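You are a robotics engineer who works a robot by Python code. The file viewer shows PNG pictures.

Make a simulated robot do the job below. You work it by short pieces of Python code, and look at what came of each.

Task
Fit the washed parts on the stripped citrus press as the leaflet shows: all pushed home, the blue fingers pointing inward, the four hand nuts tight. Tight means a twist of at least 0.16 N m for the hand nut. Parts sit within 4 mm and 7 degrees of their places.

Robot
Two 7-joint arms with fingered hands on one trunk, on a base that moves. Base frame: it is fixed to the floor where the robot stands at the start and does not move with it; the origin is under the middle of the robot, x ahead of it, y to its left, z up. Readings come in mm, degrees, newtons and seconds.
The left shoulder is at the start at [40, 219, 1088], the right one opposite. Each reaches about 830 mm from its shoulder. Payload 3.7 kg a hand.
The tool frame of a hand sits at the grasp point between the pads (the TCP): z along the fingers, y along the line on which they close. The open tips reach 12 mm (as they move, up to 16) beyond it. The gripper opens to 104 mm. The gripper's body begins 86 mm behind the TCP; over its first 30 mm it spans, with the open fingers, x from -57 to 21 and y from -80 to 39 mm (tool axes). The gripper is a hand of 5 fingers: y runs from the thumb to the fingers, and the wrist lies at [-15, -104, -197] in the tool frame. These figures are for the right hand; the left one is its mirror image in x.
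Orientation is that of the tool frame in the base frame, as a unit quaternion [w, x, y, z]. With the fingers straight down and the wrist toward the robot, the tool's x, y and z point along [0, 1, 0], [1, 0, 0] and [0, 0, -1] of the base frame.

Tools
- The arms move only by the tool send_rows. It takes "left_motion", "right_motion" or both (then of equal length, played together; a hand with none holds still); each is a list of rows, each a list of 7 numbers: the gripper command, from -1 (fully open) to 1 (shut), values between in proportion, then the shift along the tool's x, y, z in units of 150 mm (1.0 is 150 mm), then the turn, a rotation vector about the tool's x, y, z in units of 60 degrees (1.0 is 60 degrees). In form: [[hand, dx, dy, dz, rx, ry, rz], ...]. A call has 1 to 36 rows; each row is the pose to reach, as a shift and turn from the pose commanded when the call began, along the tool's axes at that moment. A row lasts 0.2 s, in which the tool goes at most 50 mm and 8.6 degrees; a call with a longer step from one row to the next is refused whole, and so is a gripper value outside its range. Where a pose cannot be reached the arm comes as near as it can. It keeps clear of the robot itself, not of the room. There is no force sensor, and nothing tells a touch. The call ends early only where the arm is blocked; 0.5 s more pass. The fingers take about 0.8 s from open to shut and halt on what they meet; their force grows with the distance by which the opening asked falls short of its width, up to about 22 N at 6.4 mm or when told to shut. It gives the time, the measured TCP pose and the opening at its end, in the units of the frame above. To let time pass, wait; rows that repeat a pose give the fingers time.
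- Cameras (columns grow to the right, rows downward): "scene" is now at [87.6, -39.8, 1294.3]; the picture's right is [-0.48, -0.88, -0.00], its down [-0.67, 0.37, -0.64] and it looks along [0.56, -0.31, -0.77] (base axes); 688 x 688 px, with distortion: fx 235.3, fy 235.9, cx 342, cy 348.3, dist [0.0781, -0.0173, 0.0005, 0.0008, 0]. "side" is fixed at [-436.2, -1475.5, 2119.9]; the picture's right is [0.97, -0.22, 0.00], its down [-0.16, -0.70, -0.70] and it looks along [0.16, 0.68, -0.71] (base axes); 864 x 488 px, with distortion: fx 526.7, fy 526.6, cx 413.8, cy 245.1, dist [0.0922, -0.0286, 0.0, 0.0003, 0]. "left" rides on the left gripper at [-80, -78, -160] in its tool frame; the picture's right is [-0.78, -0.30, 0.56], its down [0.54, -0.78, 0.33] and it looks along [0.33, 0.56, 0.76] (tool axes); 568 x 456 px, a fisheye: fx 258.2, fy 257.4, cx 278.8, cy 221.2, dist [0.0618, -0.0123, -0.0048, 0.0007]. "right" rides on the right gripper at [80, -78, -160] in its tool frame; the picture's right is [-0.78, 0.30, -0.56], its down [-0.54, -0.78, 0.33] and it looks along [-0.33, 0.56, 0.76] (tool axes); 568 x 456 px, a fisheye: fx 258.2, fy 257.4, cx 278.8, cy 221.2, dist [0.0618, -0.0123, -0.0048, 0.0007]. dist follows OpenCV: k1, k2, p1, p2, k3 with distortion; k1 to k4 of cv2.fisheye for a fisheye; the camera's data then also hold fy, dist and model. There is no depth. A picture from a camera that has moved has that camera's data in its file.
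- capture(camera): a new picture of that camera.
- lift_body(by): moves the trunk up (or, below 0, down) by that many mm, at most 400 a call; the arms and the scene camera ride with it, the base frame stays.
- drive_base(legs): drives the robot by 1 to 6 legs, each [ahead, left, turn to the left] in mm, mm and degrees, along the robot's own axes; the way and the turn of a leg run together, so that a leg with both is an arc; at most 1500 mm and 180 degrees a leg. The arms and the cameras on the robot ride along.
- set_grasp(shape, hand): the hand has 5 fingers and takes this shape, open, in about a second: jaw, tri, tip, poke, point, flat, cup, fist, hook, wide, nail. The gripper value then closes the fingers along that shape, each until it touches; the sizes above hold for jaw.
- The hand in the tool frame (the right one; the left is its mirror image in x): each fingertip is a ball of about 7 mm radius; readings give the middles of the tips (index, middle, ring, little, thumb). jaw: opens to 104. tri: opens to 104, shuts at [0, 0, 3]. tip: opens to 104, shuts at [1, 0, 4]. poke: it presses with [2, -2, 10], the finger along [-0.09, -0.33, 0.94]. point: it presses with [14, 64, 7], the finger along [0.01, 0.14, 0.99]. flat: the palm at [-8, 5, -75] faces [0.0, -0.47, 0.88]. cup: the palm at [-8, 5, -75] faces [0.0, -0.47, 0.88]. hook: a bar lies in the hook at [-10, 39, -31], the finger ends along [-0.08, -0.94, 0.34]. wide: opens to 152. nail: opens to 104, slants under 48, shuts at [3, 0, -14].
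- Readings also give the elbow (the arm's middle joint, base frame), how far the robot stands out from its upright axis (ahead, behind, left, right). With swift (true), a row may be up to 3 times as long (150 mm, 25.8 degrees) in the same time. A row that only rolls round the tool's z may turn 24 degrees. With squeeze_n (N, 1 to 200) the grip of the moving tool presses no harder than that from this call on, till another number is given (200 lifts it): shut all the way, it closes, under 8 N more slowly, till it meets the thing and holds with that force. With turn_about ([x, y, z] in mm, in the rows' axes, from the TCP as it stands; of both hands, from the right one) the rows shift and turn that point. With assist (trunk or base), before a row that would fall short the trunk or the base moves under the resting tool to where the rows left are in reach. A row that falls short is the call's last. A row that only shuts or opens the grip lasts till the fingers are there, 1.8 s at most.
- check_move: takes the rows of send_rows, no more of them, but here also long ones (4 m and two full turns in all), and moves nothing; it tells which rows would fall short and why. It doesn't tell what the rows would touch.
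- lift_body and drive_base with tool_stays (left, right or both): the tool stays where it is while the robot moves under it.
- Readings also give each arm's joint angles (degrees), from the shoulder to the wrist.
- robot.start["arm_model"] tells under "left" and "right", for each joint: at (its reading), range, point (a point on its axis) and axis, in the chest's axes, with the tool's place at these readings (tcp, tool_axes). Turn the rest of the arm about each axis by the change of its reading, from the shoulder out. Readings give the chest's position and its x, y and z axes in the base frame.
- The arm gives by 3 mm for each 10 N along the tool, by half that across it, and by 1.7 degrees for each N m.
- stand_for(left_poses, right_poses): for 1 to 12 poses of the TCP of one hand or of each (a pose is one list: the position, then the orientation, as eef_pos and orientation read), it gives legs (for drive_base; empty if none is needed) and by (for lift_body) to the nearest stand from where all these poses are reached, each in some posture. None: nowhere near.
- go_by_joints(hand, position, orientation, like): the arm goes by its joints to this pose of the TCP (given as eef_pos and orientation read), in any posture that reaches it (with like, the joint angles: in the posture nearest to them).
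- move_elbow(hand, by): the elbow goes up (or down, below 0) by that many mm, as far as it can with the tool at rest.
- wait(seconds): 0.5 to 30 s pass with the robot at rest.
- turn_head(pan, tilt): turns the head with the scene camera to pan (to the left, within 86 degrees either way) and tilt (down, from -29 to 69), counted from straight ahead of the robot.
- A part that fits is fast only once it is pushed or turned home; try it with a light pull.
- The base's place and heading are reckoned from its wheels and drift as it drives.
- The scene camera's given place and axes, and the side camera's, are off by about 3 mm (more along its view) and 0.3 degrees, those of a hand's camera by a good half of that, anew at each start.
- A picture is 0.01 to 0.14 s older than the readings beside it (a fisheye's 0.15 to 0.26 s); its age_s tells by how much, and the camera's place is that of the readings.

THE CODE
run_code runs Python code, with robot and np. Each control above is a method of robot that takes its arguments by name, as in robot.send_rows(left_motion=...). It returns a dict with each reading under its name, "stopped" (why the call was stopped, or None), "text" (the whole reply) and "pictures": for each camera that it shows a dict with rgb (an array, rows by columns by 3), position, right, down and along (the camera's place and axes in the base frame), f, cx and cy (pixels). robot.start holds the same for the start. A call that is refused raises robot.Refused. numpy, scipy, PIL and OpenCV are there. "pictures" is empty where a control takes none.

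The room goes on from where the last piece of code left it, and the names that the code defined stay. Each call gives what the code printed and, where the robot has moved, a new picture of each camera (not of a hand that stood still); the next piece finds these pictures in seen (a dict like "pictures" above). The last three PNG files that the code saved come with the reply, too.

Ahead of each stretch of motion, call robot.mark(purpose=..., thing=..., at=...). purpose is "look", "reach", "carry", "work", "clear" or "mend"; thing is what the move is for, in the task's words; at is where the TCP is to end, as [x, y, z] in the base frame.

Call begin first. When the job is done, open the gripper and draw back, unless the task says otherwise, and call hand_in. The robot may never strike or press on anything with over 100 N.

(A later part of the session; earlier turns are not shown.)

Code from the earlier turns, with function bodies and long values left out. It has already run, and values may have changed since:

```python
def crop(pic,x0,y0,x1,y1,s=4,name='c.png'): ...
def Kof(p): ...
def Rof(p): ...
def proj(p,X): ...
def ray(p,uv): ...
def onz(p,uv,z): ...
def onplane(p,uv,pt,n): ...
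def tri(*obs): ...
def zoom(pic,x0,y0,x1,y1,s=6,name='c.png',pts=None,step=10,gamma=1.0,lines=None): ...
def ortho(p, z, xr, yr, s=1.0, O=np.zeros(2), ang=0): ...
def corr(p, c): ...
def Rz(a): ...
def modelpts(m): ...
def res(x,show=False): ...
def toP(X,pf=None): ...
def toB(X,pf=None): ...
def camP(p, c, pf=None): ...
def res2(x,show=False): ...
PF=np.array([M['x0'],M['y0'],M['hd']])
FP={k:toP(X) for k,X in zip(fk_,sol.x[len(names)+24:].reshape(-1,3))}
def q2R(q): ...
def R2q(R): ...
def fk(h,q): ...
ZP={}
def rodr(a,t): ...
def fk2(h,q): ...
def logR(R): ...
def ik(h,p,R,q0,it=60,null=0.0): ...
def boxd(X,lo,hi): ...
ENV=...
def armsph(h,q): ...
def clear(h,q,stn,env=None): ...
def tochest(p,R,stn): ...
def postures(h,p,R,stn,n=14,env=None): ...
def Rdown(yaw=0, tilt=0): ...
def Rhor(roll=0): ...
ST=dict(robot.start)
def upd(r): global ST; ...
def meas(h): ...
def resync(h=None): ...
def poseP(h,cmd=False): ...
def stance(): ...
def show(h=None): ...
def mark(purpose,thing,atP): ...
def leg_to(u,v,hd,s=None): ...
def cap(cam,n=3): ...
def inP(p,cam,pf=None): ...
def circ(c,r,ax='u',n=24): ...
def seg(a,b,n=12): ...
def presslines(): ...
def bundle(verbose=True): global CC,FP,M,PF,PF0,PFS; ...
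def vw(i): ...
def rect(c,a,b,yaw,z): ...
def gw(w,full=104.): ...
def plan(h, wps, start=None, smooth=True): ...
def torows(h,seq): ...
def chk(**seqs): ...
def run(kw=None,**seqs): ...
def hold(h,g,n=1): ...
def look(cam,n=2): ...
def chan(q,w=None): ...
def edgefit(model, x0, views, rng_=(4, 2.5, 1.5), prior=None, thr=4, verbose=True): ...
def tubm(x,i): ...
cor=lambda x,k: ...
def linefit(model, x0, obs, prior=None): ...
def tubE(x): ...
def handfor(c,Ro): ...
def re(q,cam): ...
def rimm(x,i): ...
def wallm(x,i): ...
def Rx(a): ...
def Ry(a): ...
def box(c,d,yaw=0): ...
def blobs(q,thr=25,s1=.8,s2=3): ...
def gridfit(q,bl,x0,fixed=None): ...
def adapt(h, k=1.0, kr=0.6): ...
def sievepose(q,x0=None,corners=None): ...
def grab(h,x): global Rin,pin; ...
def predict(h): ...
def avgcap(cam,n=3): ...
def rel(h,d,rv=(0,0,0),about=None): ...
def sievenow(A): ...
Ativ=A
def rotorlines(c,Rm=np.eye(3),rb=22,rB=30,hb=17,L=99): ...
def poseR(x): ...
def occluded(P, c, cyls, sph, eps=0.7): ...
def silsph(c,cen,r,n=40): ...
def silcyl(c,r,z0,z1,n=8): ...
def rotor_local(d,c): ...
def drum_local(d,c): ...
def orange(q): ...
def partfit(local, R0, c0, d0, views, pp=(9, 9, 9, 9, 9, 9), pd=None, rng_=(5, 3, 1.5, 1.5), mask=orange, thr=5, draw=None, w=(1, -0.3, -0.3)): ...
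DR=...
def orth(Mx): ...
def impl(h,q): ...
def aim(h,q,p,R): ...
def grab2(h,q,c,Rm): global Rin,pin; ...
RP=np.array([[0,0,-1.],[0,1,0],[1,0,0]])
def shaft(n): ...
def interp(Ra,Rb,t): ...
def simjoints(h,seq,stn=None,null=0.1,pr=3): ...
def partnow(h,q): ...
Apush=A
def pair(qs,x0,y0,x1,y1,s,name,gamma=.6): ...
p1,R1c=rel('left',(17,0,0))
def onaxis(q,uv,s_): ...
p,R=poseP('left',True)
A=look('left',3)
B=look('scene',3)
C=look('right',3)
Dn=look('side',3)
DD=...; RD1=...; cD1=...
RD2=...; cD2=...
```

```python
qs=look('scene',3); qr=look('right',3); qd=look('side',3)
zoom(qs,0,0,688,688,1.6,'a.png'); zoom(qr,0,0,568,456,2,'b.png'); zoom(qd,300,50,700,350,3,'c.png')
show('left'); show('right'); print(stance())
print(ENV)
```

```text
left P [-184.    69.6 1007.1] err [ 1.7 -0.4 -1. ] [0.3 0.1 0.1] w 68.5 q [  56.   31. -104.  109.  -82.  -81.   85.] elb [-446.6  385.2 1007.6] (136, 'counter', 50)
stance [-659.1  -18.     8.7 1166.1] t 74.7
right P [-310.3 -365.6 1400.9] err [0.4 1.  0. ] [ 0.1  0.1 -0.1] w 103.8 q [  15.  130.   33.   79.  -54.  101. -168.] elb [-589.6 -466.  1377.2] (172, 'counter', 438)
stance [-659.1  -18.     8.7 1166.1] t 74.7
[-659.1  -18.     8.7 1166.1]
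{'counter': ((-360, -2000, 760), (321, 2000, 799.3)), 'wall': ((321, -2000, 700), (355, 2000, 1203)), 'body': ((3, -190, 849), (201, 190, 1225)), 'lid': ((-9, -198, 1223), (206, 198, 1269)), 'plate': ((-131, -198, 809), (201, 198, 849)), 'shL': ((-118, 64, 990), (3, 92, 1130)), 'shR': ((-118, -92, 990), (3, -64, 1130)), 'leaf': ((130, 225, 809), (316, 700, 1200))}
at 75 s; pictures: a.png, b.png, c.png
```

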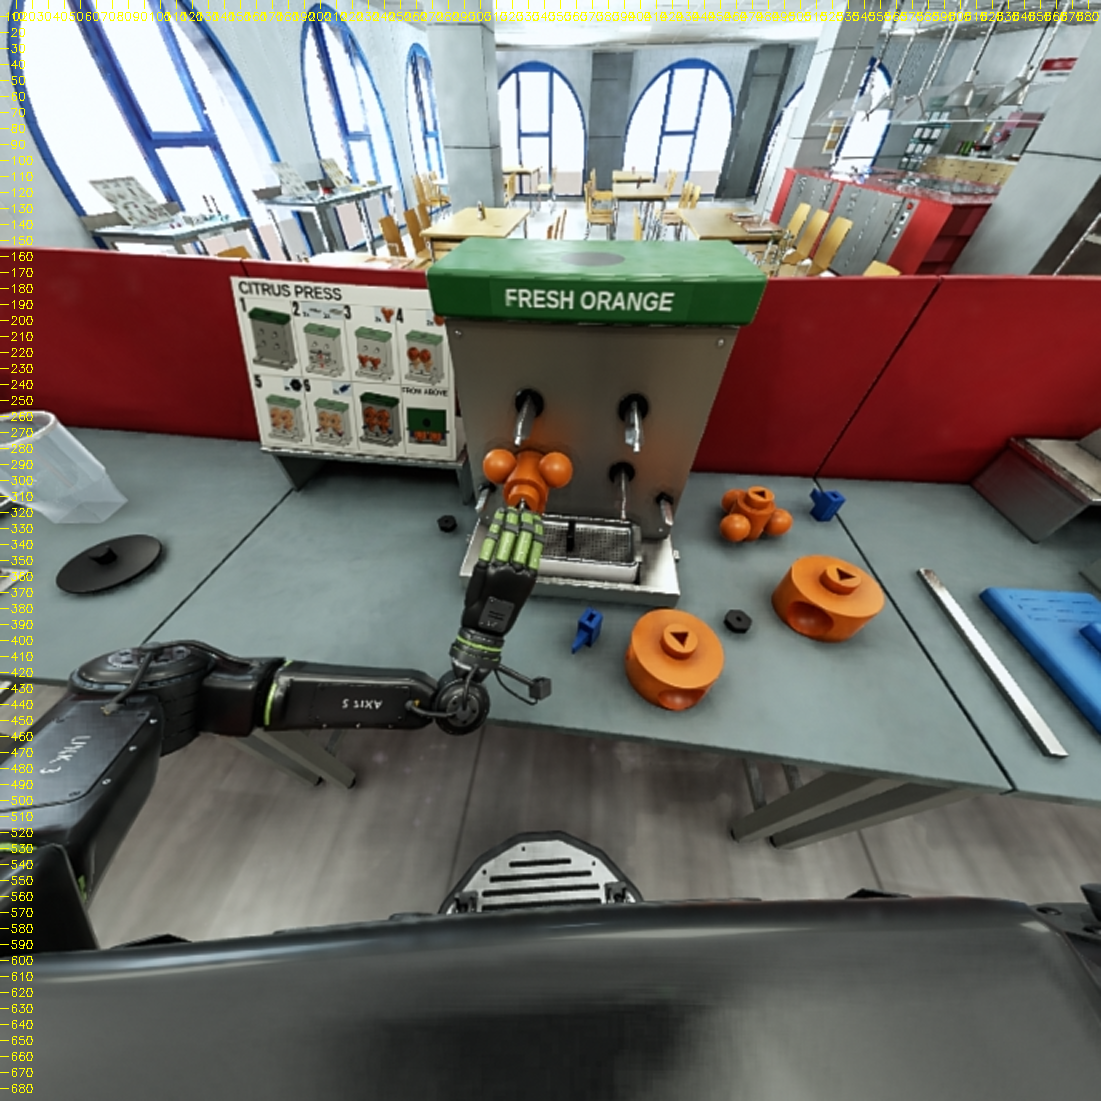

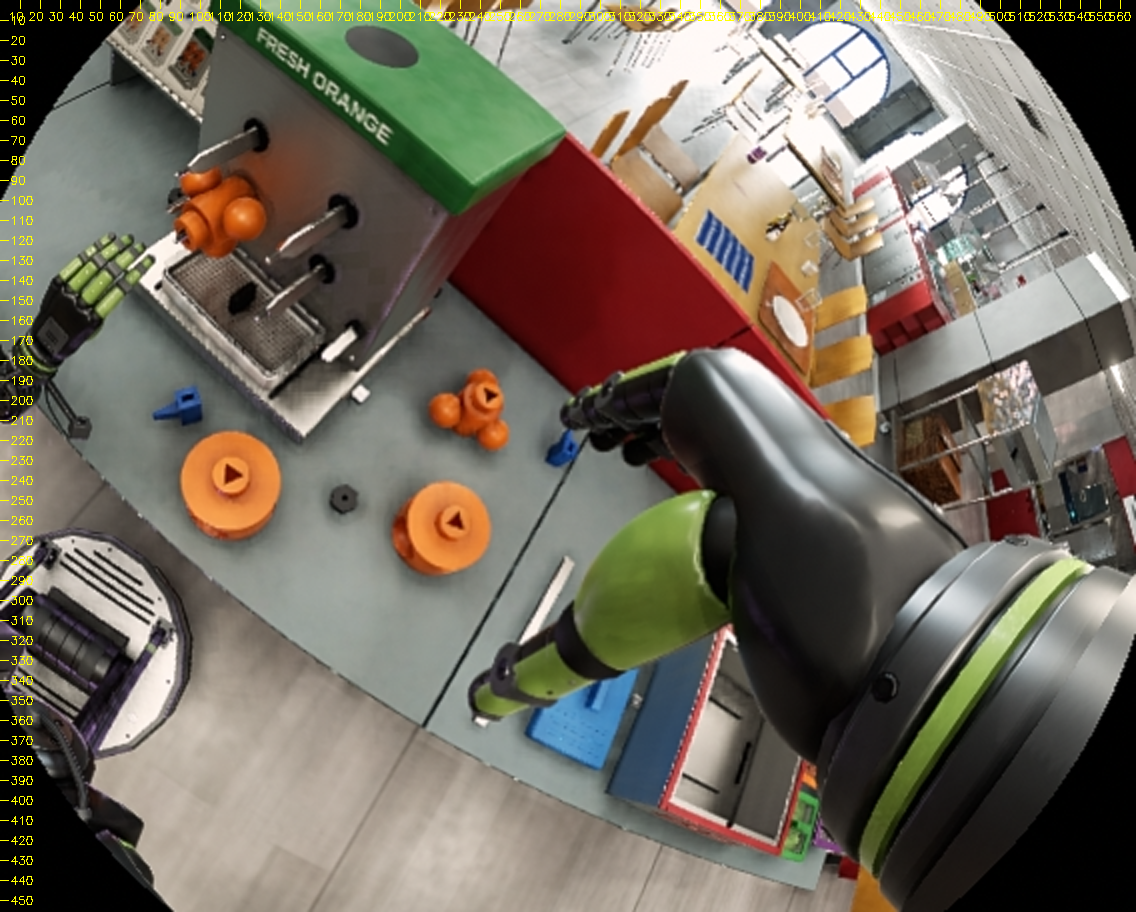

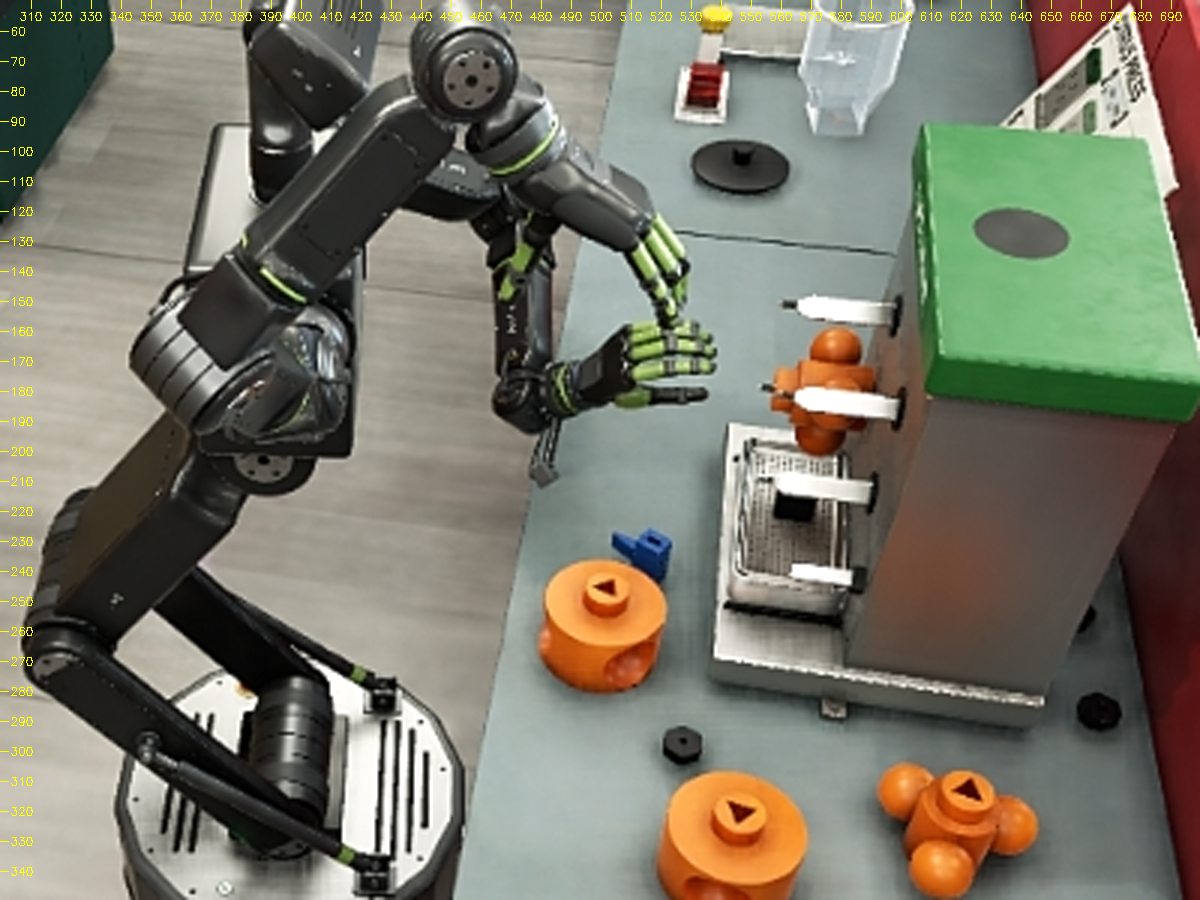

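```python
print(DR,DD)
cR2,RR2,_=partfit(rotor_local,Rz(-35),(103.6,-370,898),DR,[qr,qs,qd],pp=(9,9,2,.5,.5,9),draw='a.png')
print(np.degrees(np.arctan2(RR2[1,0],RR2[0,0])))
DD2=np.array([23.4,21.3,65.2,99,15.9])
c1,R1,_=partfit(drum_local,RD1,cD1,DD2,[qr,qs,qd],pp=(9,9,2,.5,.5,9),draw='b.png'); print(np.degrees(np.arctan2(R1[1,0],R1[0,0])))
c2,R2_,_=partfit(drum_local,RD2,cD2,DD2,[qr,qs,qd],pp=(9,9,2,.5,.5,9),draw='c.png'); print(np.degrees(np.arctan2(R2_[1,0],R2_[0,0])))
print(RP)
```

```text
[23.2 21.  36.5 99.5 52.4 60.1 27.7 16.8] [23.4 21.3 65.2 89.7 15.9]
part c [ 103.2 -370.4  898.2] axis [-0.01, -0.004, 1.0] x [0.73, -0.684, 0.004] dims [23.2 21.  36.5 99.5 52.4 60.1 27.7 16.8] n 610 med 0.24
-43.11887640151673
part c [-253.1 -170.9  897.2] axis [-0.008, -0.005, 1.0] x [0.592, -0.806, 0.001] dims [23.4 21.3 65.2 99.  15.9] n 520 med 0.21
-53.70987973208987
part c [-104.4 -441.4  897.6] axis [-0.011, 0.0, 1.0] x [0.926, 0.377, 0.01] dims [23.4 21.3 65.2 99.  15.9] n 497 med 0.23
22.16137489223211
[[ 0.  0. -1.]
 [ 0.  1.  0.]
 [ 1.  0.  0.]]
at 75 s; pictures: a.png, b.png, c.png
```

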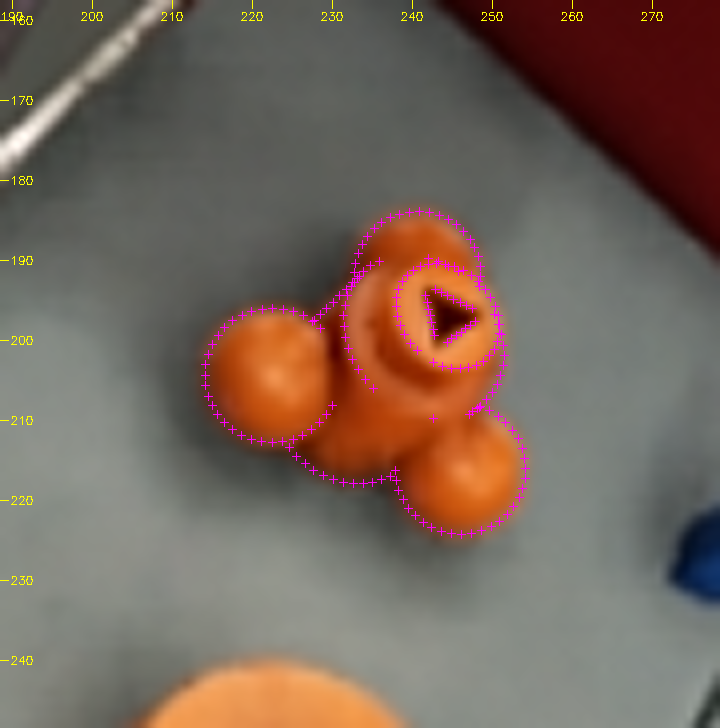

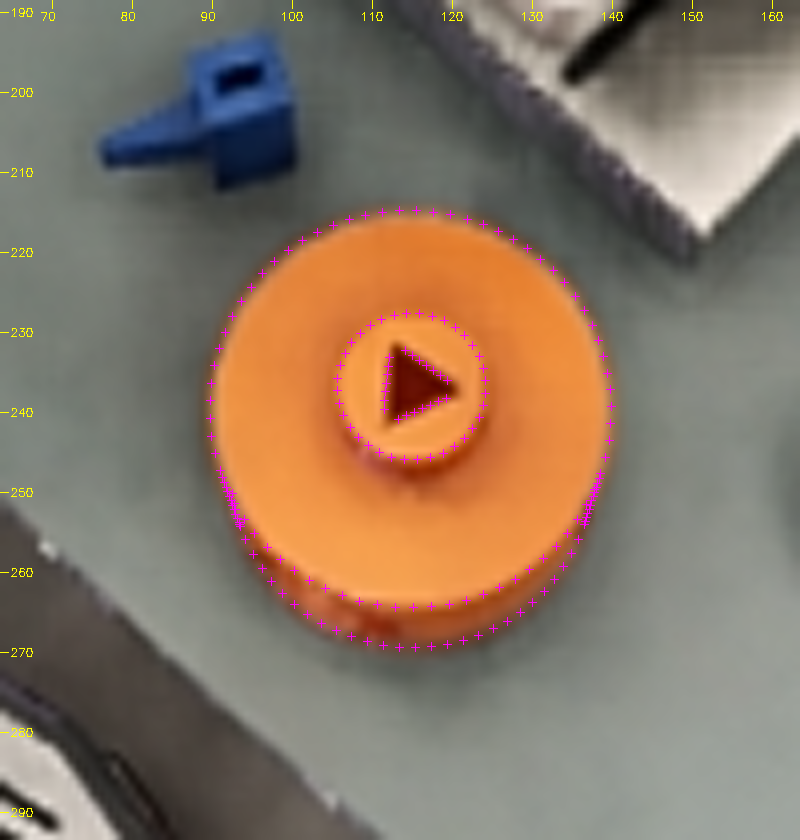

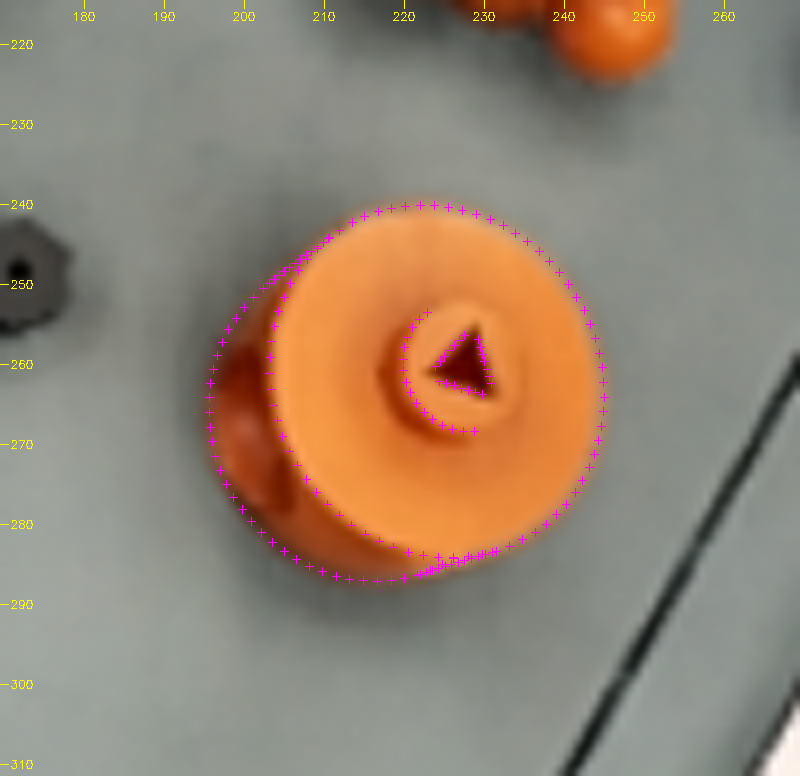

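```python
print(ZP['right'][4])
tasks=[('right',(103,-370,888),Rdown(-43)),('right',(103,-370,960),Rdown(-43)),('right',(-245,-78,999),Rhor(0)),('right',(-93,-78,999),Rhor(0)),
('left',(-253,-171,887),Rdown(-54)),('left',(-245,78,1112),Rhor(0)),('left',(-93,78,1112),Rhor(0)),
('right',(-104,-441,887),Rdown(22)),('right',(-245,-78,1112),Rhor(0)),('right',(-93,-78,1112),Rhor(0))]
for stn in [(-650,-120,0,1166),(-640,-120,0,1200),(-660,-140,5,1166)]:
    print(stn)
    for h,p,R in tasks:
        o=postures(h,np.array(p,float),R,np.array(stn,float),n=8)
        print(' ',h,p,[(round(a[0]),np.round(a[1]).astype(int).tolist(),a[2]) for a in o[:1]])
```

```text
[[ -66.  170.]
 [ -23.  147.]
 [-147.  147.]
 [   2.  144.]
 [-164.  164.]
 [-115.  115.]
 [-172.  172.]]
(-650, -120, 0, 1166)
  right (103, -370, 888) []
  right (103, -370, 960) []
  right (-245, -78, 999) [(20, [15, 10, -73, 105, -108, -73, 91], (40, 'counter', 61))]
  right (-93, -78, 999) [(10, [21, -2, -49, 82, 63, 54, -69], (20, 'counter', 35))]
  left (-253, -171, 887) [(30, [56, 21, -69, 114, 46, -75, 28], (134, 'shR', 121))]
  left (-245, 78, 1112) []
  left (-93, 78, 1112) [(28, [12, 19, -16, 116, -89, -23, 99], (101, 'shL', 85))]
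  right (-104, -441, 887) [(52, [48, 58, -46, 92, 68, -60, 3], (204, 'counter', 198))]
  right (-245, -78, 1112) [(15, [20, 5, -69, 121, -95, -65, 69], (30, 'counter', 90))]
  right (-93, -78, 1112) [(30, [41, 7, -64, 97, -82, -64, 87], (74, 'counter', 79))]
(-640, -120, 0, 1200)
  right (103, -370, 888) []
  right (103, -370, 960) []
  right (-245, -78, 999) [(22, [13, 10, -75, 100, -112, -76, 96], (45, 'counter', 61))]
  right (-93, -78, 999) [(18, [32, 6, -70, 78, -100, -72, 110], (55, 'counter', 35))]
  left (-253, -171, 887) [(30, [81, 23, -103, 114, -134, 52, -128], (145, 'shR', 122))]
  left (-245, 78, 1112) [(4, [-25, -2, -1, 140, -9, 13, 6], (25, 'counter', 177))]
  left (-93, 78, 1112) [(30, [6, 16, -14, 114, 72, 21, -64], (91, 'shL', 85))]
  right (-104, -441, 887) [(51, [36, 54, -35, 93, 62, -61, 0], (197, 'counter', 198))]
  right (-245, -78, 1112) [(15, [20, 8, -74, 118, -99, -70, 74], (30, 'counter', 106))]
  right (-93, -78, 1112) [(29, [35, 6, -63, 96, -89, -63, 91], (64, 'shR', 85))]
(-660, -140, 5, 1166)
  right (103, -370, 888) []
  right (103, -370, 960) []
  right (-245, -78, 999) [(20, [14, 9, -70, 104, -109, -74, 90], (41, 'counter', 61))]
  right (-93, -78, 999) [(18, [34, 7, -66, 82, -96, -71, 104], (63, 'counter', 35))]
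  left (-253, -171, 887) [(34, [89, 21, -105, 110, -122, 46, -136], (152, 'shR', 121))]
  left (-245, 78, 1112) [(5, [-13, 3, -3, 139, 21, 1, -19], (45, 'counter', 173))]
  left (-93, 78, 1112) [(34, [21, 26, -27, 110, -88, -29, 107], (122, 'shL', 85))]
  right (-104, -441, 887) [(44, [31, 52, -20, 96, 58, -71, 1], (193, 'counter', 165))]
  right (-245, -78, 1112) [(18, [20, 4, -66, 119, -97, -66, 68], (35, 'counter', 82))]
  right (-93, -78, 1112) [(30, [39, 7, -59, 97, -84, -64, 85], (72, 'counter', 73))]
at 75 s; pictures: none, as the robot has not moved
```

```python
import time
print('shoulder',ZP['right'][0] if False else '', [np.round(a) for a in fk2('right',np.array(ST['right_joint angles'],float))[2]])
def best(h,p,R,stn,seeds):
    pc,Rc=tochest(p,R,stn); rg=ZP[h][4]; out=[]
    for q0 in seeds:
        q,e=ik(h,pc,Rc,q0,40,0.3)
        if e<1.5:
            mg=np.minimum(q-rg[:,0],rg[:,1]-q).min(); c=clear(h,q,stn); out.append((round(min(mg,c[0]/2,c[2]/2)),np.round(q).astype(int).tolist(),c))
    return max(out,key=lambda a:a[0]) if out else (-9,None,None)
sd=[[50,30,-60,90,50,-60,10],[40,25,-85,105,-90,-75,88],[20,20,-20,110,-88,-29,100]]
rho=-15
tasks=[('right',(103,-370,888),Rdown(-43-rho)),('right',(-245,-78,999),Rhor(rho)),('right',(-93,-78,999),Rhor(rho)),
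('left',(-253,-171,887),Rdown(-54)),('left',(-245,78,1112),Rhor(0)),('left',(-93,78,1112),Rhor(0)),
('right',(-104,-441,887),Rdown(22)),('right',(-245,-78,1112),Rhor(0)),('right',(-93,-78,1112),Rhor(0))]
t=time.time()
for u in(-660,-630,-600):
  for v in(-20,-70):
    for hd in(8.7,18):
        stn=np.array([u,v,hd,1166.]); print(stn,[best(h,np.array(p,float),R,stn,sd)[0] for h,p,R in tasks])
print(time.time()-t)
```

```text
shoulder  [array([  40., -148.,    1.]), array([  40., -217.,    1.]), array([  24., -290.,   60.]), array([   1., -452.,  212.]), array([  56., -449.,  290.]), array([ 186., -408.,  435.]), array([ 219., -408.,  391.])]
[-660.   -20.     8.7 1166. ] [20, 20, 22, 19, 12, 41, 60, 6, 29]
[-660.  -20.   18. 1166.] [22, 12, 22, 9, 18, 34, 49, -9, 22]
[-660.   -70.     8.7 1166. ] [22, 22, 22, 28, 9, 39, 53, 12, 34]
[-660.  -70.   18. 1166.] [22, 18, 22, 18, 15, 41, 47, 7, 27]
[-630.   -20.     8.7 1166. ] [22, 8, 22, 20, 8, 35, 53, 2, 24]
[-630.  -20.   18. 1166.] [22, -2, 22, 11, 13, 36, 44, -9, 17]
[-630.   -70.     8.7 1166. ] [22, 11, 21, 29, 4, 32, 46, 6, 29]
[-630.  -70.   18. 1166.] [22, 4, 21, 20, 10, 40, 41, 0, 22]
[-600.   -20.     8.7 1166. ] [22, -6, 22, 20, 4, 29, 47, -9, 19]
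[-600.  -20.   18. 1166.] [22, -13, 22, 12, 9, 36, 40, -9, 12]
[-600.   -70.     8.7 1166. ] [22, -3, 21, 29, -9, 26, 39, -6, 22]
[-600.  -70.   18. 1166.] [22, -8, 21, 20, 5, 33, 35, -12, 17]
9.454099893569946
at 75 s; pictures: none, as the robot has not moved
```

```python
resync('right')
rho=-18; psi=-43-rho
g70=gw(70)
sR=plan('right',[((-20,-380,1130),Rdown(psi),g70,45),((103,-370,938),None,None,35),((103,-370,888),None,None,35),((103,-370,960),None,None,35),((-150,-330,1030),Rdown(psi*.5,40),None,45),((-245,-78,999),Rhor(rho),None,45),((-93,-78,999),None,None,45)])
simjoints('right',sR,pr=2)
chk(right=sR[:36])
```

```text
0 [  12.  126.   33.   84.  -60.   96. -163.] 0.0 (176, 'lid', 422)
2 [   5.  123.   31.   90.  -68.   87. -154.] 0.0 (180, 'lid', 342)
4 [  -7.  124.   30.   91.  -76.   77. -145.] 0.0 (179, 'lid', 248)
6 [ -21.  127.   30.   86.  -81.   68. -136.] 0.0 (176, 'lid', 154)
8 [ -37.  132.   32.   76.  -83.   60. -129.] 0.0 (170, 'lid', 74)
10 [ -48.  136.   34.   69.  -83.   54. -128.] 0.0 (167, 'lid', 47)
12 [ -60.  140.   35.   59.  -80.   48. -129.] 0.0 (164, 'lid', 50)
14 [ -65.  146.   30.   45.  -67.   41. -136.] 83.6 (156, 'lid', 59)
16 [ -65.  146.   24.   40.  -58.   35. -139.] 184.1 (156, 'lid', 90)
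18 [ -65.  146.   23.   40.  -56.   35. -139.] 184.8 (156, 'lid', 94)
20 [ -65.  146.   25.   45.  -63.   37. -136.] 93.3 (156, 'lid', 77)
22 [ -48.  143.   11.   87. -119.   29.  -78.] 0.0 (157, 'body', 62)
24 [ -36.  123.   14.  117. -157.   53.  -64.] 0.0 (182, 'shR', 125)
26 [ -26.  102.    7.  140. -163.   73.  -72.] 113.0 (186, 'shR', 187)
28 [ -53.  146.   -4.  143. -163.  113.  -13.] 219.8 (145, 'counter', 196)
30 [ -65.  146.   11.  143. -163.  114.   -8.] 239.9 (110, 'counter', 169)
32 [ -65.  146.   21.  142. -163.  114.    1.] 290.3 (106, 'shR', 179)
34 [ -65.  146.   24.  135. -163.  114.    9.] 397.9 (136, 'shR', 150)
36 [ -65.  146.   19.  125. -163.  114.    4.] 426.3 (156, 'shR', 109)
38 [ -65.  146.   16.  116. -163.  114.   -2.] 449.1 (156, 'shR', 88)
39 [ -65.  146.   16.  115. -163.  114.   -3.] 453.4 (156, 'shR', 87)
check: right hand would fall short: row 15, 16, 17, 18, 19, 20, 21, 26, 27, 28, 29, 30, 31, 32, 33, 34, 35, 36 (row 15: joint 1, 2 at its end (1 is at the shoulder); short by 17.0 mm and 0.0 degrees; another posture of the arm reaches the last pose; with assist the robot looks for a place from which the rows are in reach)
right fingertips at the last pose, as now bent (base frame): [[193.0, -287.0, 1053.0], [188.0, -302.0, 1059.0], [177.0, -315.0, 1065.0], [154.0, -321.0, 1067.0], [175.0, -325.0, 944.0]]
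at 75 s; pictures: scene, side
```

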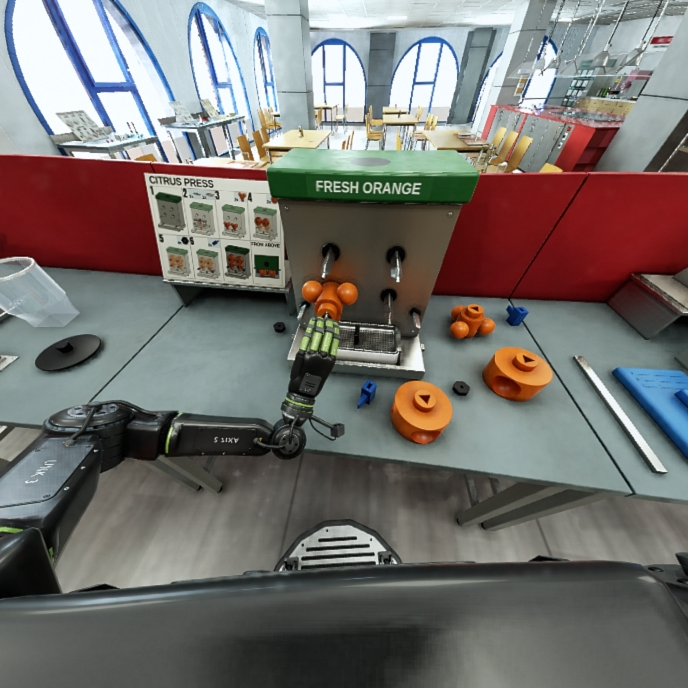

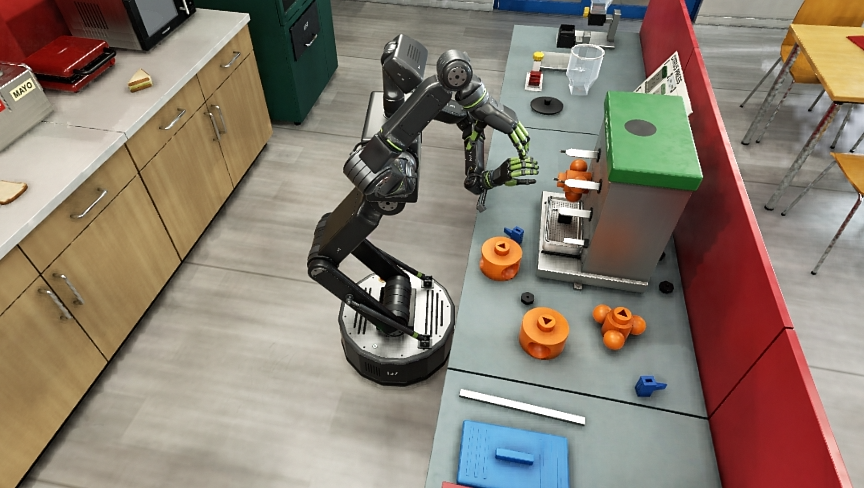

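```python
stn=stance(); qn=np.array(ST['right_joint angles'],float)
def fkP(h,q,stn=None):
    stn=stance() if stn is None else stn; p,R,_,_=fk2(h,q); return Rz(stn[2])@p+[stn[0],stn[1],stn[3]],Rz(stn[2])@R
def simq(h,seq,q,stn=None,null=0.1,pr=3):
    stn=stance() if stn is None else stn; q=np.array(q,float)
    for i,(p,R,g) in enumerate(seq):
        q,e=ik(h,*tochest(p,R,stn),q,14,null)
        if i%pr==0 or i==len(seq)-1: print('  ',i,np.round(p),np.round(q),round(e,1),clear(h,q,stn))
    return q
pW=np.array([30,-385,1030.])
for seed in([50,30,-50,60,50,-60,10],[50,30,-50,60,-130,60,-165],[60,40,-90,60,-100,60,-165]):
    q1,e=ik('right',*tochest(pW,Rdown(psi),stn),seed,60,0.1); print('goal',np.round(q1),e)
    for t in np.linspace(0,1,7):
        q=qn+(q1-qn)*t; p,R=fkP('right',q); print('   ',np.round(p),np.round(R[:,2],2),clear('right',q,stn))
    s2=plan('right',[((103,-370,938),None,None,35),((103,-370,888),None,None,35),((103,-370,960),None,None,35),((-150,-330,1030),Rdown(psi*.5,40),None,45),((-245,-78,999),Rhor(rho),None,45),((-93,-78,999),None,None,45)],start=(pW,Rdown(psi),0))
    simq('right',s2,q1)
```

```text
goal [ 76.  49. -50.  65.  44. -83.  40.] 0.0019157019158403859
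    [-313. -362. 1404.] [-0.  0. -1.] (172, 'counter', 438)
    [-246. -366. 1470.] [ 0.3  0.8 -0.5] (187, 'counter', 420)
    [-196. -482. 1546.] [0.3 0.7 0.6] (198, 'counter', 399)
    [-125. -646. 1490.] [ 0.3 -0.3  0.9] (205, 'counter', 343)
    [ -24. -695. 1307.] [ 0.5 -0.9  0.1] (207, 'counter', 283)
    [  45. -575. 1123.] [ 0.4 -0.6 -0.7] (201, 'lid', 207)
    [  30. -385. 1030.] [-0.  0. -1.] (188, 'lid', 56)
   0 [  48. -381. 1007.] [ 76.  46. -52.  60.  43. -79.  39.] 0.0 (186, 'body', 57)
   3 [  98. -371.  938.] [ 77.  33. -55.  33.  42. -63.  33.] 0.0 (169, 'body', 47)
   6 [ 103. -370.  912.] [ 76.  30. -55.  27.  41. -59.  31.] 0.0 (164, 'body', 46)
   9 [  61. -363.  972.] [ 70.  47. -54.  66.  39. -70.  46.] 0.0 (189, 'body', 35)
   12 [ -66. -343. 1007.] [ 52.  75. -53. 117.  22. -69.  75.] 0.0 (207, 'shR', 125)
   15 [-162. -298. 1026.] [ 38.  85. -59. 143. -14. -77.  96.] 4.4 (168, 'shR', 203)
   18 [-198. -204. 1014.] [ 26.  65. -68. 143. -57. -86.  86.] 0.0 (85, 'counter', 149)
   21 [-233. -110. 1003.] [ 18.  47. -73. 130. -90. -79.  80.] 0.0 (42, 'counter', 87)
   24 [-169.  -78.  999.] [ 24.  41. -68. 116. -93. -70.  88.] 0.0 (116, 'counter', 45)
   27 [-93. -78. 999.] [ 30.  38. -64. 104. -90. -64.  96.] 0.0 (153, 'counter', 46)
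goal [  93.   54.  -83.   66. -119.   73. -133.] 0.007462041273079286
    [-313. -362. 1404.] [-0.  0. -1.] (172, 'counter', 438)
    [-283. -484. 1339.] [ 0.1  0.2 -1. ] (186, 'counter', 421)
    [-240. -553. 1236.] [ 0.1  0.4 -0.9] (197, 'counter', 401)
    [-178. -558. 1128.] [ 0.   0.5 -0.9] (205, 'counter', 351)
    [-107. -515. 1048.] [-0.   0.4 -0.9] (206, 'lid', 285)
    [ -36. -449. 1013.] [-0.1  0.3 -1. ] (200, 'lid', 170)
    [  30. -385. 1030.] [-0.  0. -1.] (187, 'lid', 56)
   0 [  48. -381. 1007.] [  92.   50.  -86.   60. -118.   69. -133.] 0.0 (184, 'body', 57)
   3 [  98. -371.  938.] [  87.   36.  -91.   33. -111.   56. -141.] 0.0 (169, 'body', 47)
   6 [ 103. -370.  912.] [  85.   33.  -93.   27. -108.   52. -143.] 0.0 (166, 'body', 46)
   9 [  61. -363.  972.] [  94.   51. -100.   66. -121.   57. -121.] 0.0 (184, 'body', 35)
   12 [ -66. -343. 1007.] [  92.   77.  -99.  117. -156.   65.  -95.] 0.0 (203, 'shR', 125)
   15 [-162. -298. 1026.] [  79.   86. -100.  143. -163.   83.  -81.] 196.3 (161, 'shR', 195)
   18 [-198. -204. 1014.] [ 116.   11. -146.  143. -163.  114.  -17.] 206.9 (71, 'shR', 207)
   21 [-233. -110. 1003.] [ 104.  -22. -146.  133. -114.  114.   23.] 286.3 (4, 'counter', 150)
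   24 [-169.  -78.  999.] [ 107.  -22. -146.  127. -147.  114.   -3.] 324.2 (41, 'counter', 142)
   27 [-93. -78. 999.] [ 106.  -13. -146.  116. -163.  114.  -20.] 282.1 (86, 'counter', 130)
goal [  99.   54.  -94.   66. -114.   70. -131.] 0.0011967863241500276
    [-313. -362. 1404.] [-0.  0. -1.] (172, 'counter', 438)
    [-283. -485. 1337.] [ 0.1  0.2 -1. ] (186, 'counter', 421)
    [-238. -552. 1229.] [ 0.1  0.4 -0.9] (198, 'counter', 401)
    [-174. -551. 1119.] [ 0.   0.5 -0.9] (205, 'counter', 350)
    [-102. -503. 1040.] [-0.1  0.5 -0.9] (205, 'lid', 278)
    [ -33. -438. 1008.] [-0.1  0.3 -0.9] (199, 'lid', 163)
    [  30. -385. 1030.] [ 0.  0. -1.] (185, 'lid', 56)
   0 [  48. -381. 1007.] [  97.   50.  -95.   60. -113.   66. -132.] 0.0 (182, 'body', 57)
   3 [  98. -371.  938.] [  88.   36.  -95.   33. -108.   55. -141.] 0.0 (169, 'body', 47)
   6 [ 103. -370.  912.] [  85.   33.  -95.   27. -106.   51. -143.] 0.0 (166, 'body', 46)
   9 [  61. -363.  972.] [  95.   51. -101.   66. -120.   56. -121.] 0.0 (183, 'body', 35)
   12 [ -66. -343. 1007.] [  93.   77. -100.  117. -156.   65.  -94.] 0.0 (203, 'shR', 125)
   15 [-162. -298. 1026.] [  80.   86. -100.  143. -163.   83.  -81.] 196.3 (161, 'shR', 195)
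   18 [-198. -204. 1014.] [ 116.   11. -146.  143. -163.  114.  -17.] 207.6 (71, 'shR', 207)
   21 [-233. -110. 1003.] [ 104.  -22. -146.  133. -114.  114.   23.] 286.3 (4, 'counter', 150)
   24 [-169.  -78.  999.] [ 107.  -22. -146.  127. -147.  114.   -3.] 324.2 (41, 'counter', 142)
   27 [-93. -78. 999.] [ 106.  -13. -146.  116. -163.  114.  -20.] 282.1 (86, 'counter', 130)
at 75 s; pictures: none, as the robot has not moved
```

```python
qOV=qr
pW=np.array([-90,-420,1080.]); q1,e=ik('right',*tochest(pW,Rdown(psi),stn),[60,50,-50,90,45,-80,40],60,0.1); print(np.round(q1),e,clear('right',q1,stn))
mark('reach','ball rotor',(103,-370,888))
try:
    r=upd(robot.go_by_joints(hand='right',position=[float(a) for a in toB(pW)],orientation=[float(a) for a in R2q(Rz(PF[2])@Rdown(psi))],like=[float(a) for a in q1]))
    print(r['text'][:300]); resync('right'); show()
except robot.Refused as ex: print('refused',ex)
```

```text
[ 78.  73. -54.  95.  59. -91.  48.] 0.002805520345913759 (203, 'lid', 143)
time: 81.1
left_eef_pos: [264.5, -184.4, 1007.4]
left_orientation: [0.485, 0.634, 0.248, 0.549]
left_width: 68.5
left_shape: jaw
left_fingertips: [[-5.7, 41.3, 4.0], [11.2, 41.0, 4.0], [28.0, 41.5, 0.1], [42.5, 43.4, -13.5], [-0.6, -41.8, 3.1]]
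left_joint angles: [56.8, 30.8, -104.8, 109.2, -82.0, -
left P [-184.    69.9 1007.4] err [ 1.7 -0.2 -0.7] [-0.   0.1 -0.1] w 68.5 q [  57.   31. -105.  109.  -82.  -81.   85.] elb [-442.9  386.  1008.5] (136, 'counter', 50)
right P [ -89.6 -419.4 1081.4] err [0. 0. 0.] [0. 0. 0.] w 103.8 q [ 77.  72. -53.  96.  59. -92.  48.] elb [-429.4 -506.7 1156.4] (203, 'lid', 142)
stance [-656.5  -19.6    8.7 1167.1] t 81.1
at 81 s; pictures: scene, right, side
```

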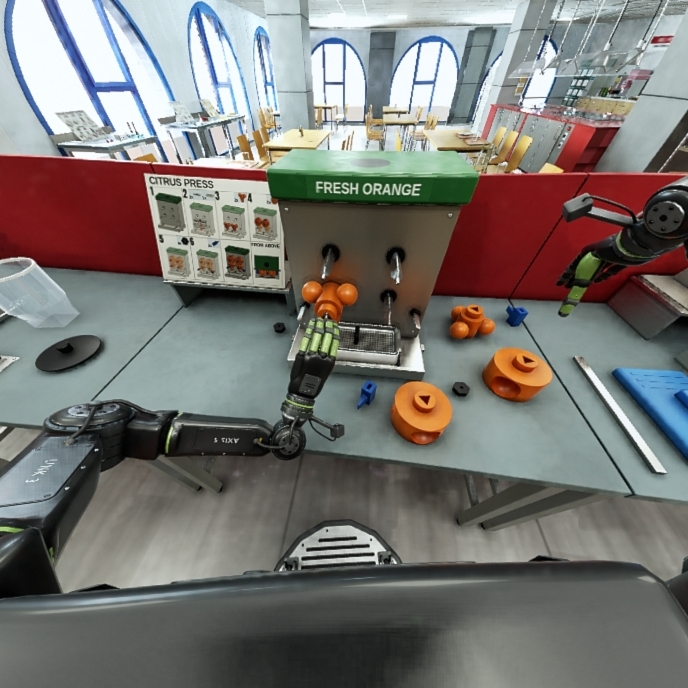

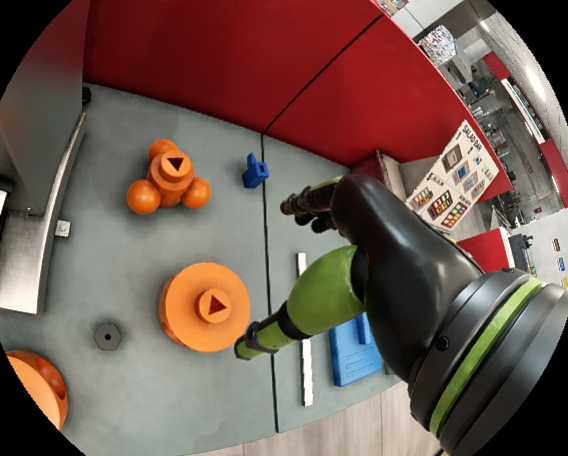

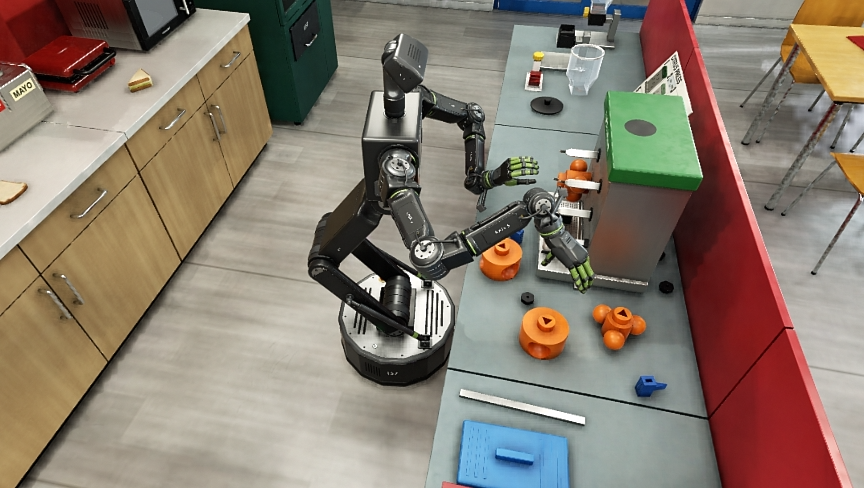

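```python
qV1=look('right',3)
cR2,RR2,_=partfit(rotor_local,RR2,cR2,DR,[qV1],pp=(9,9,1,.5,.5,9)); vR2=np.degrees(np.arctan2(RR2[1,0],RR2[0,0])); print(vR2)
c2,R2_,_=partfit(drum_local,R2_,c2,DD2,[qV1],pp=(9,9,1,.5,.5,9))
psi=vR2-rho; psiL=-53.7
sR=plan('right',[((70,-378,985),Rdown(psi),g70,35),(np.array([*cR2[:2],898])+Rdown(psi)@[2.5,0,-35],None,None,25)])
sL=plan('left',[((-240,-120,985),Rdown(psiL),g70,35),(np.array([*c1[:2],897.5])+Rdown(psiL)@[-2.5,0,-35],None,None,25)])
print(len(sR),len(sL)); simjoints('left',sL,pr=2); simjoints('right',sR)
n=max(len(sR),len(sL)); chk(left=sL+[sL[-1]]*(n-len(sL)),right=sR+[sR[-1]]*(n-len(sR)))
zoom(qV1,70,300,150,380,10,'a.png',gamma=.6); zoom(qV1,220,130,290,200,10,'b.png',gamma=.7); zoom(qV1,60,70,120,130,10,'c.png',gamma=.6)
```

```text
part c [ 100.4 -371.9  900.6] axis [-0.011, -0.002, 1.0] x [0.731, -0.682, 0.006] dims [23.2 21.  36.5 99.5 52.4 60.1 27.7 16.8] n 197 med 0.24
-42.98843578883194
part c [-106.4 -443.4  898. ] axis [0.002, 0.007, 1.0] x [0.934, 0.357, -0.004] dims [23.4 21.3 65.2 99.  15.9] n 172 med 0.23
10 18
0 [  55.   32. -101.  115.  -75.  -75.   79.] 0.0 (121, 'counter', 74)
2 [ 53.  31. -93. 124. -55. -66.  65.] 0.0 (108, 'counter', 124)
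4 [ 56.  28. -87. 129. -29. -67.  52.] 0.0 (109, 'counter', 156)
6 [ 62.  22. -82. 128.  -3. -70.  45.] 0.0 (109, 'counter', 166)
8 [ 68.  16. -78. 123.  21. -73.  41.] 0.0 (115, 'shL', 177)
10 [ 74.  10. -76. 112.  43. -73.  37.] 0.0 (127, 'shR', 147)
12 [ 78.   4. -76. 100.  59. -73.  31.] 0.0 (118, 'shR', 115)
14 [ 77.  -0. -80.  96.  59. -70.  33.] 0.0 (110, 'shR', 117)
16 [ 76.  -4. -83.  93.  56. -68.  35.] 0.0 (102, 'shR', 123)
17 [ 76.  -4. -84.  93.  56. -67.  36.] 0.0 (101, 'shR', 123)
0 [ 77.  69. -55.  91.  57. -89.  48.] 0.0 (201, 'lid', 118)
3 [ 79.  55. -62.  71.  51. -79.  45.] 0.0 (193, 'lid', 69)
6 [ 79.  41. -64.  47.  49. -68.  39.] 0.0 (179, 'body', 51)
9 [ 79.  34. -64.  33.  48. -61.  35.] 0.0 (170, 'body', 46)
check: every row is in reach
left fingertips at the last pose, as now bent (base frame): [[101.0, -416.0, 928.0], [118.0, -413.0, 928.0], [135.0, -409.0, 932.0], [149.0, -408.0, 945.0], [91.0, -334.0, 929.0]]
right fingertips at the last pose, as now bent (base frame): [[381.0, -745.0, 929.0], [369.0, -756.0, 928.0], [356.0, -767.0, 932.0], [343.0, -775.0, 951.0], [301.0, -659.0, 930.0]]
at 81 s; pictures: scene, side, a.png, b.png, c.png
```

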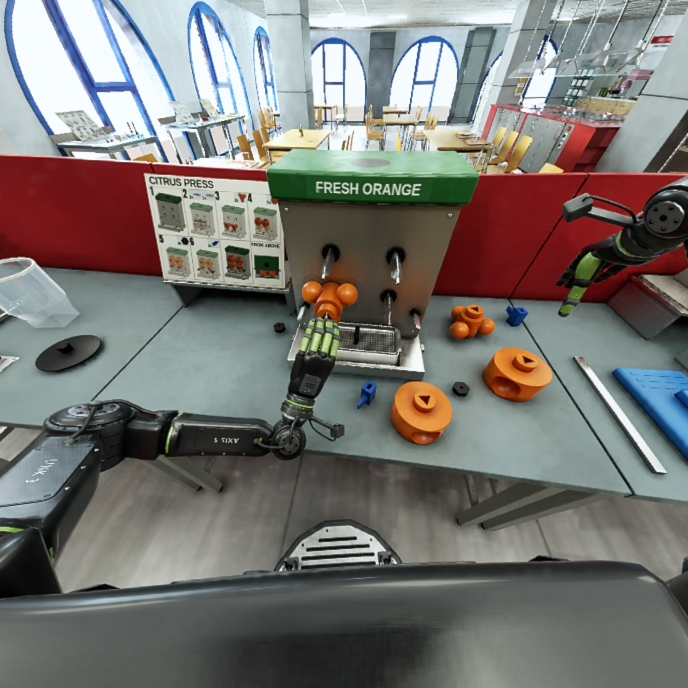

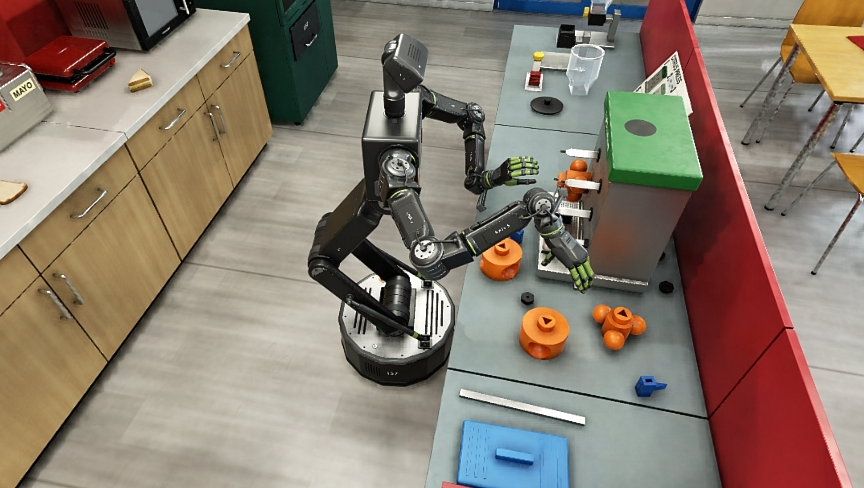

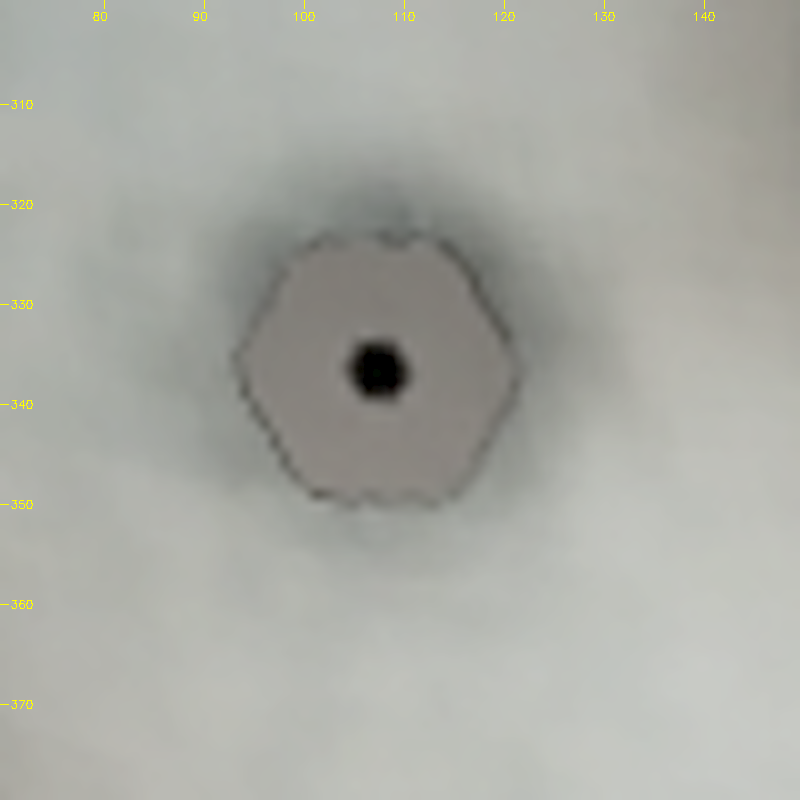

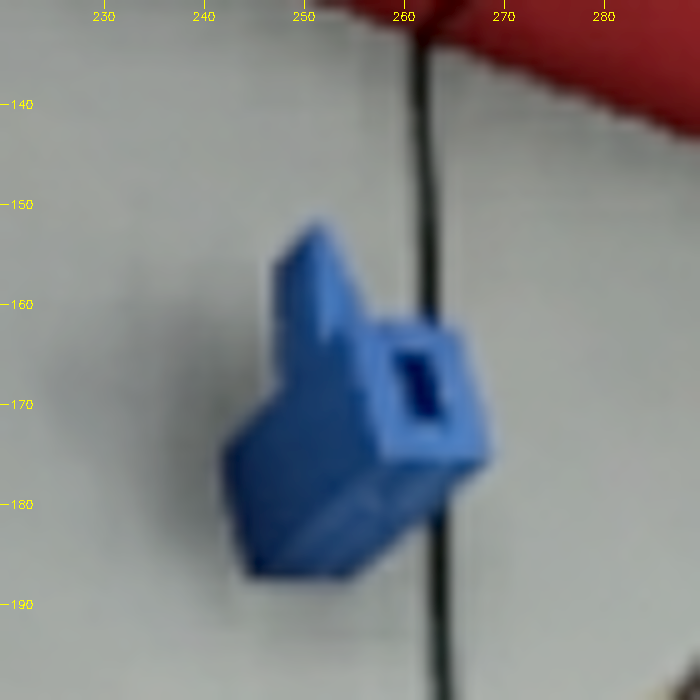

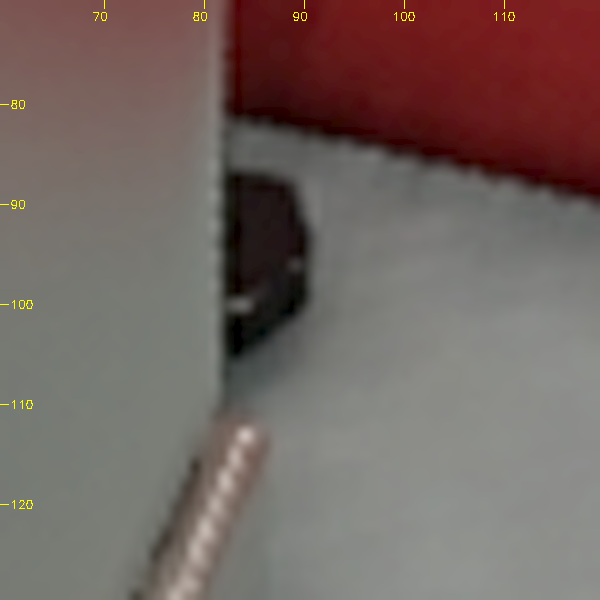

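```python
sR=plan('right',[((70,-378,985),Rdown(psi),g70,15),(np.array([*cR2[:2],898])+Rdown(psi)@[2.5,0,-35],None,None,16)])
mark('reach','ball rotor and cup drum',(103,-370,888))
run(left=sL,right=sR); show()
ql=look('left',3); qr=look('right',3)
c1,R1,_=partfit(drum_local,R1,c1,DD2,[ql],pp=(9,9,1.5,.5,.5,9),draw='a.png'); print(np.degrees(np.arctan2(R1[1,0],R1[0,0])))
cR2,RR2,_=partfit(rotor_local,RR2,[*cR2[:2],898],DR,[qr],pp=(9,9,1.5,.5,.5,9),draw='b.png'); print(np.degrees(np.arctan2(RR2[1,0],RR2[0,0])))
print(impl('left',ql)[0],impl('right',qr)[0])
```

```text
left P [-254.6 -171.3  932.2] err [ 0.5  1.1 -0.3] [ 0.2 -0.   0.1] w 70.2 q [ 82.  -4. -88.  94.  60. -63.  39.] elb [-339.7  213.  1118.2] (106, 'shR', 125)
right P [ 102.7 -371.1  932.3] err [ 1.2 -1.5 -0.7] [0.  0.2 0.1] w 71.4 q [ 78.  34. -60.  34.  45. -63.  34.] elb [-294.7 -347.6 1120.9] (170, 'body', 46)
stance [-656.1  -19.5    8.7 1162.2] t 85.2
part c [-251.6 -172.   897.6] axis [-0.002, -0.0, 1.0] x [0.587, -0.809, 0.001] dims [23.4 21.3 65.2 99.  15.9] n 154 med 0.26
-54.028583841185245
part c [ 100.7 -373.8  901. ] axis [-0.005, -0.002, 1.0] x [0.733, -0.681, 0.002] dims [23.2 21.  36.5 99.5 52.4 60.1 27.7 16.8] n 174 med 0.32
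-42.88852634615138
[-254.4 -171.9  930.8] [ 101.8 -371.2  931.9]
at 85 s; pictures: scene, right, left, side, a.png, b.png
```

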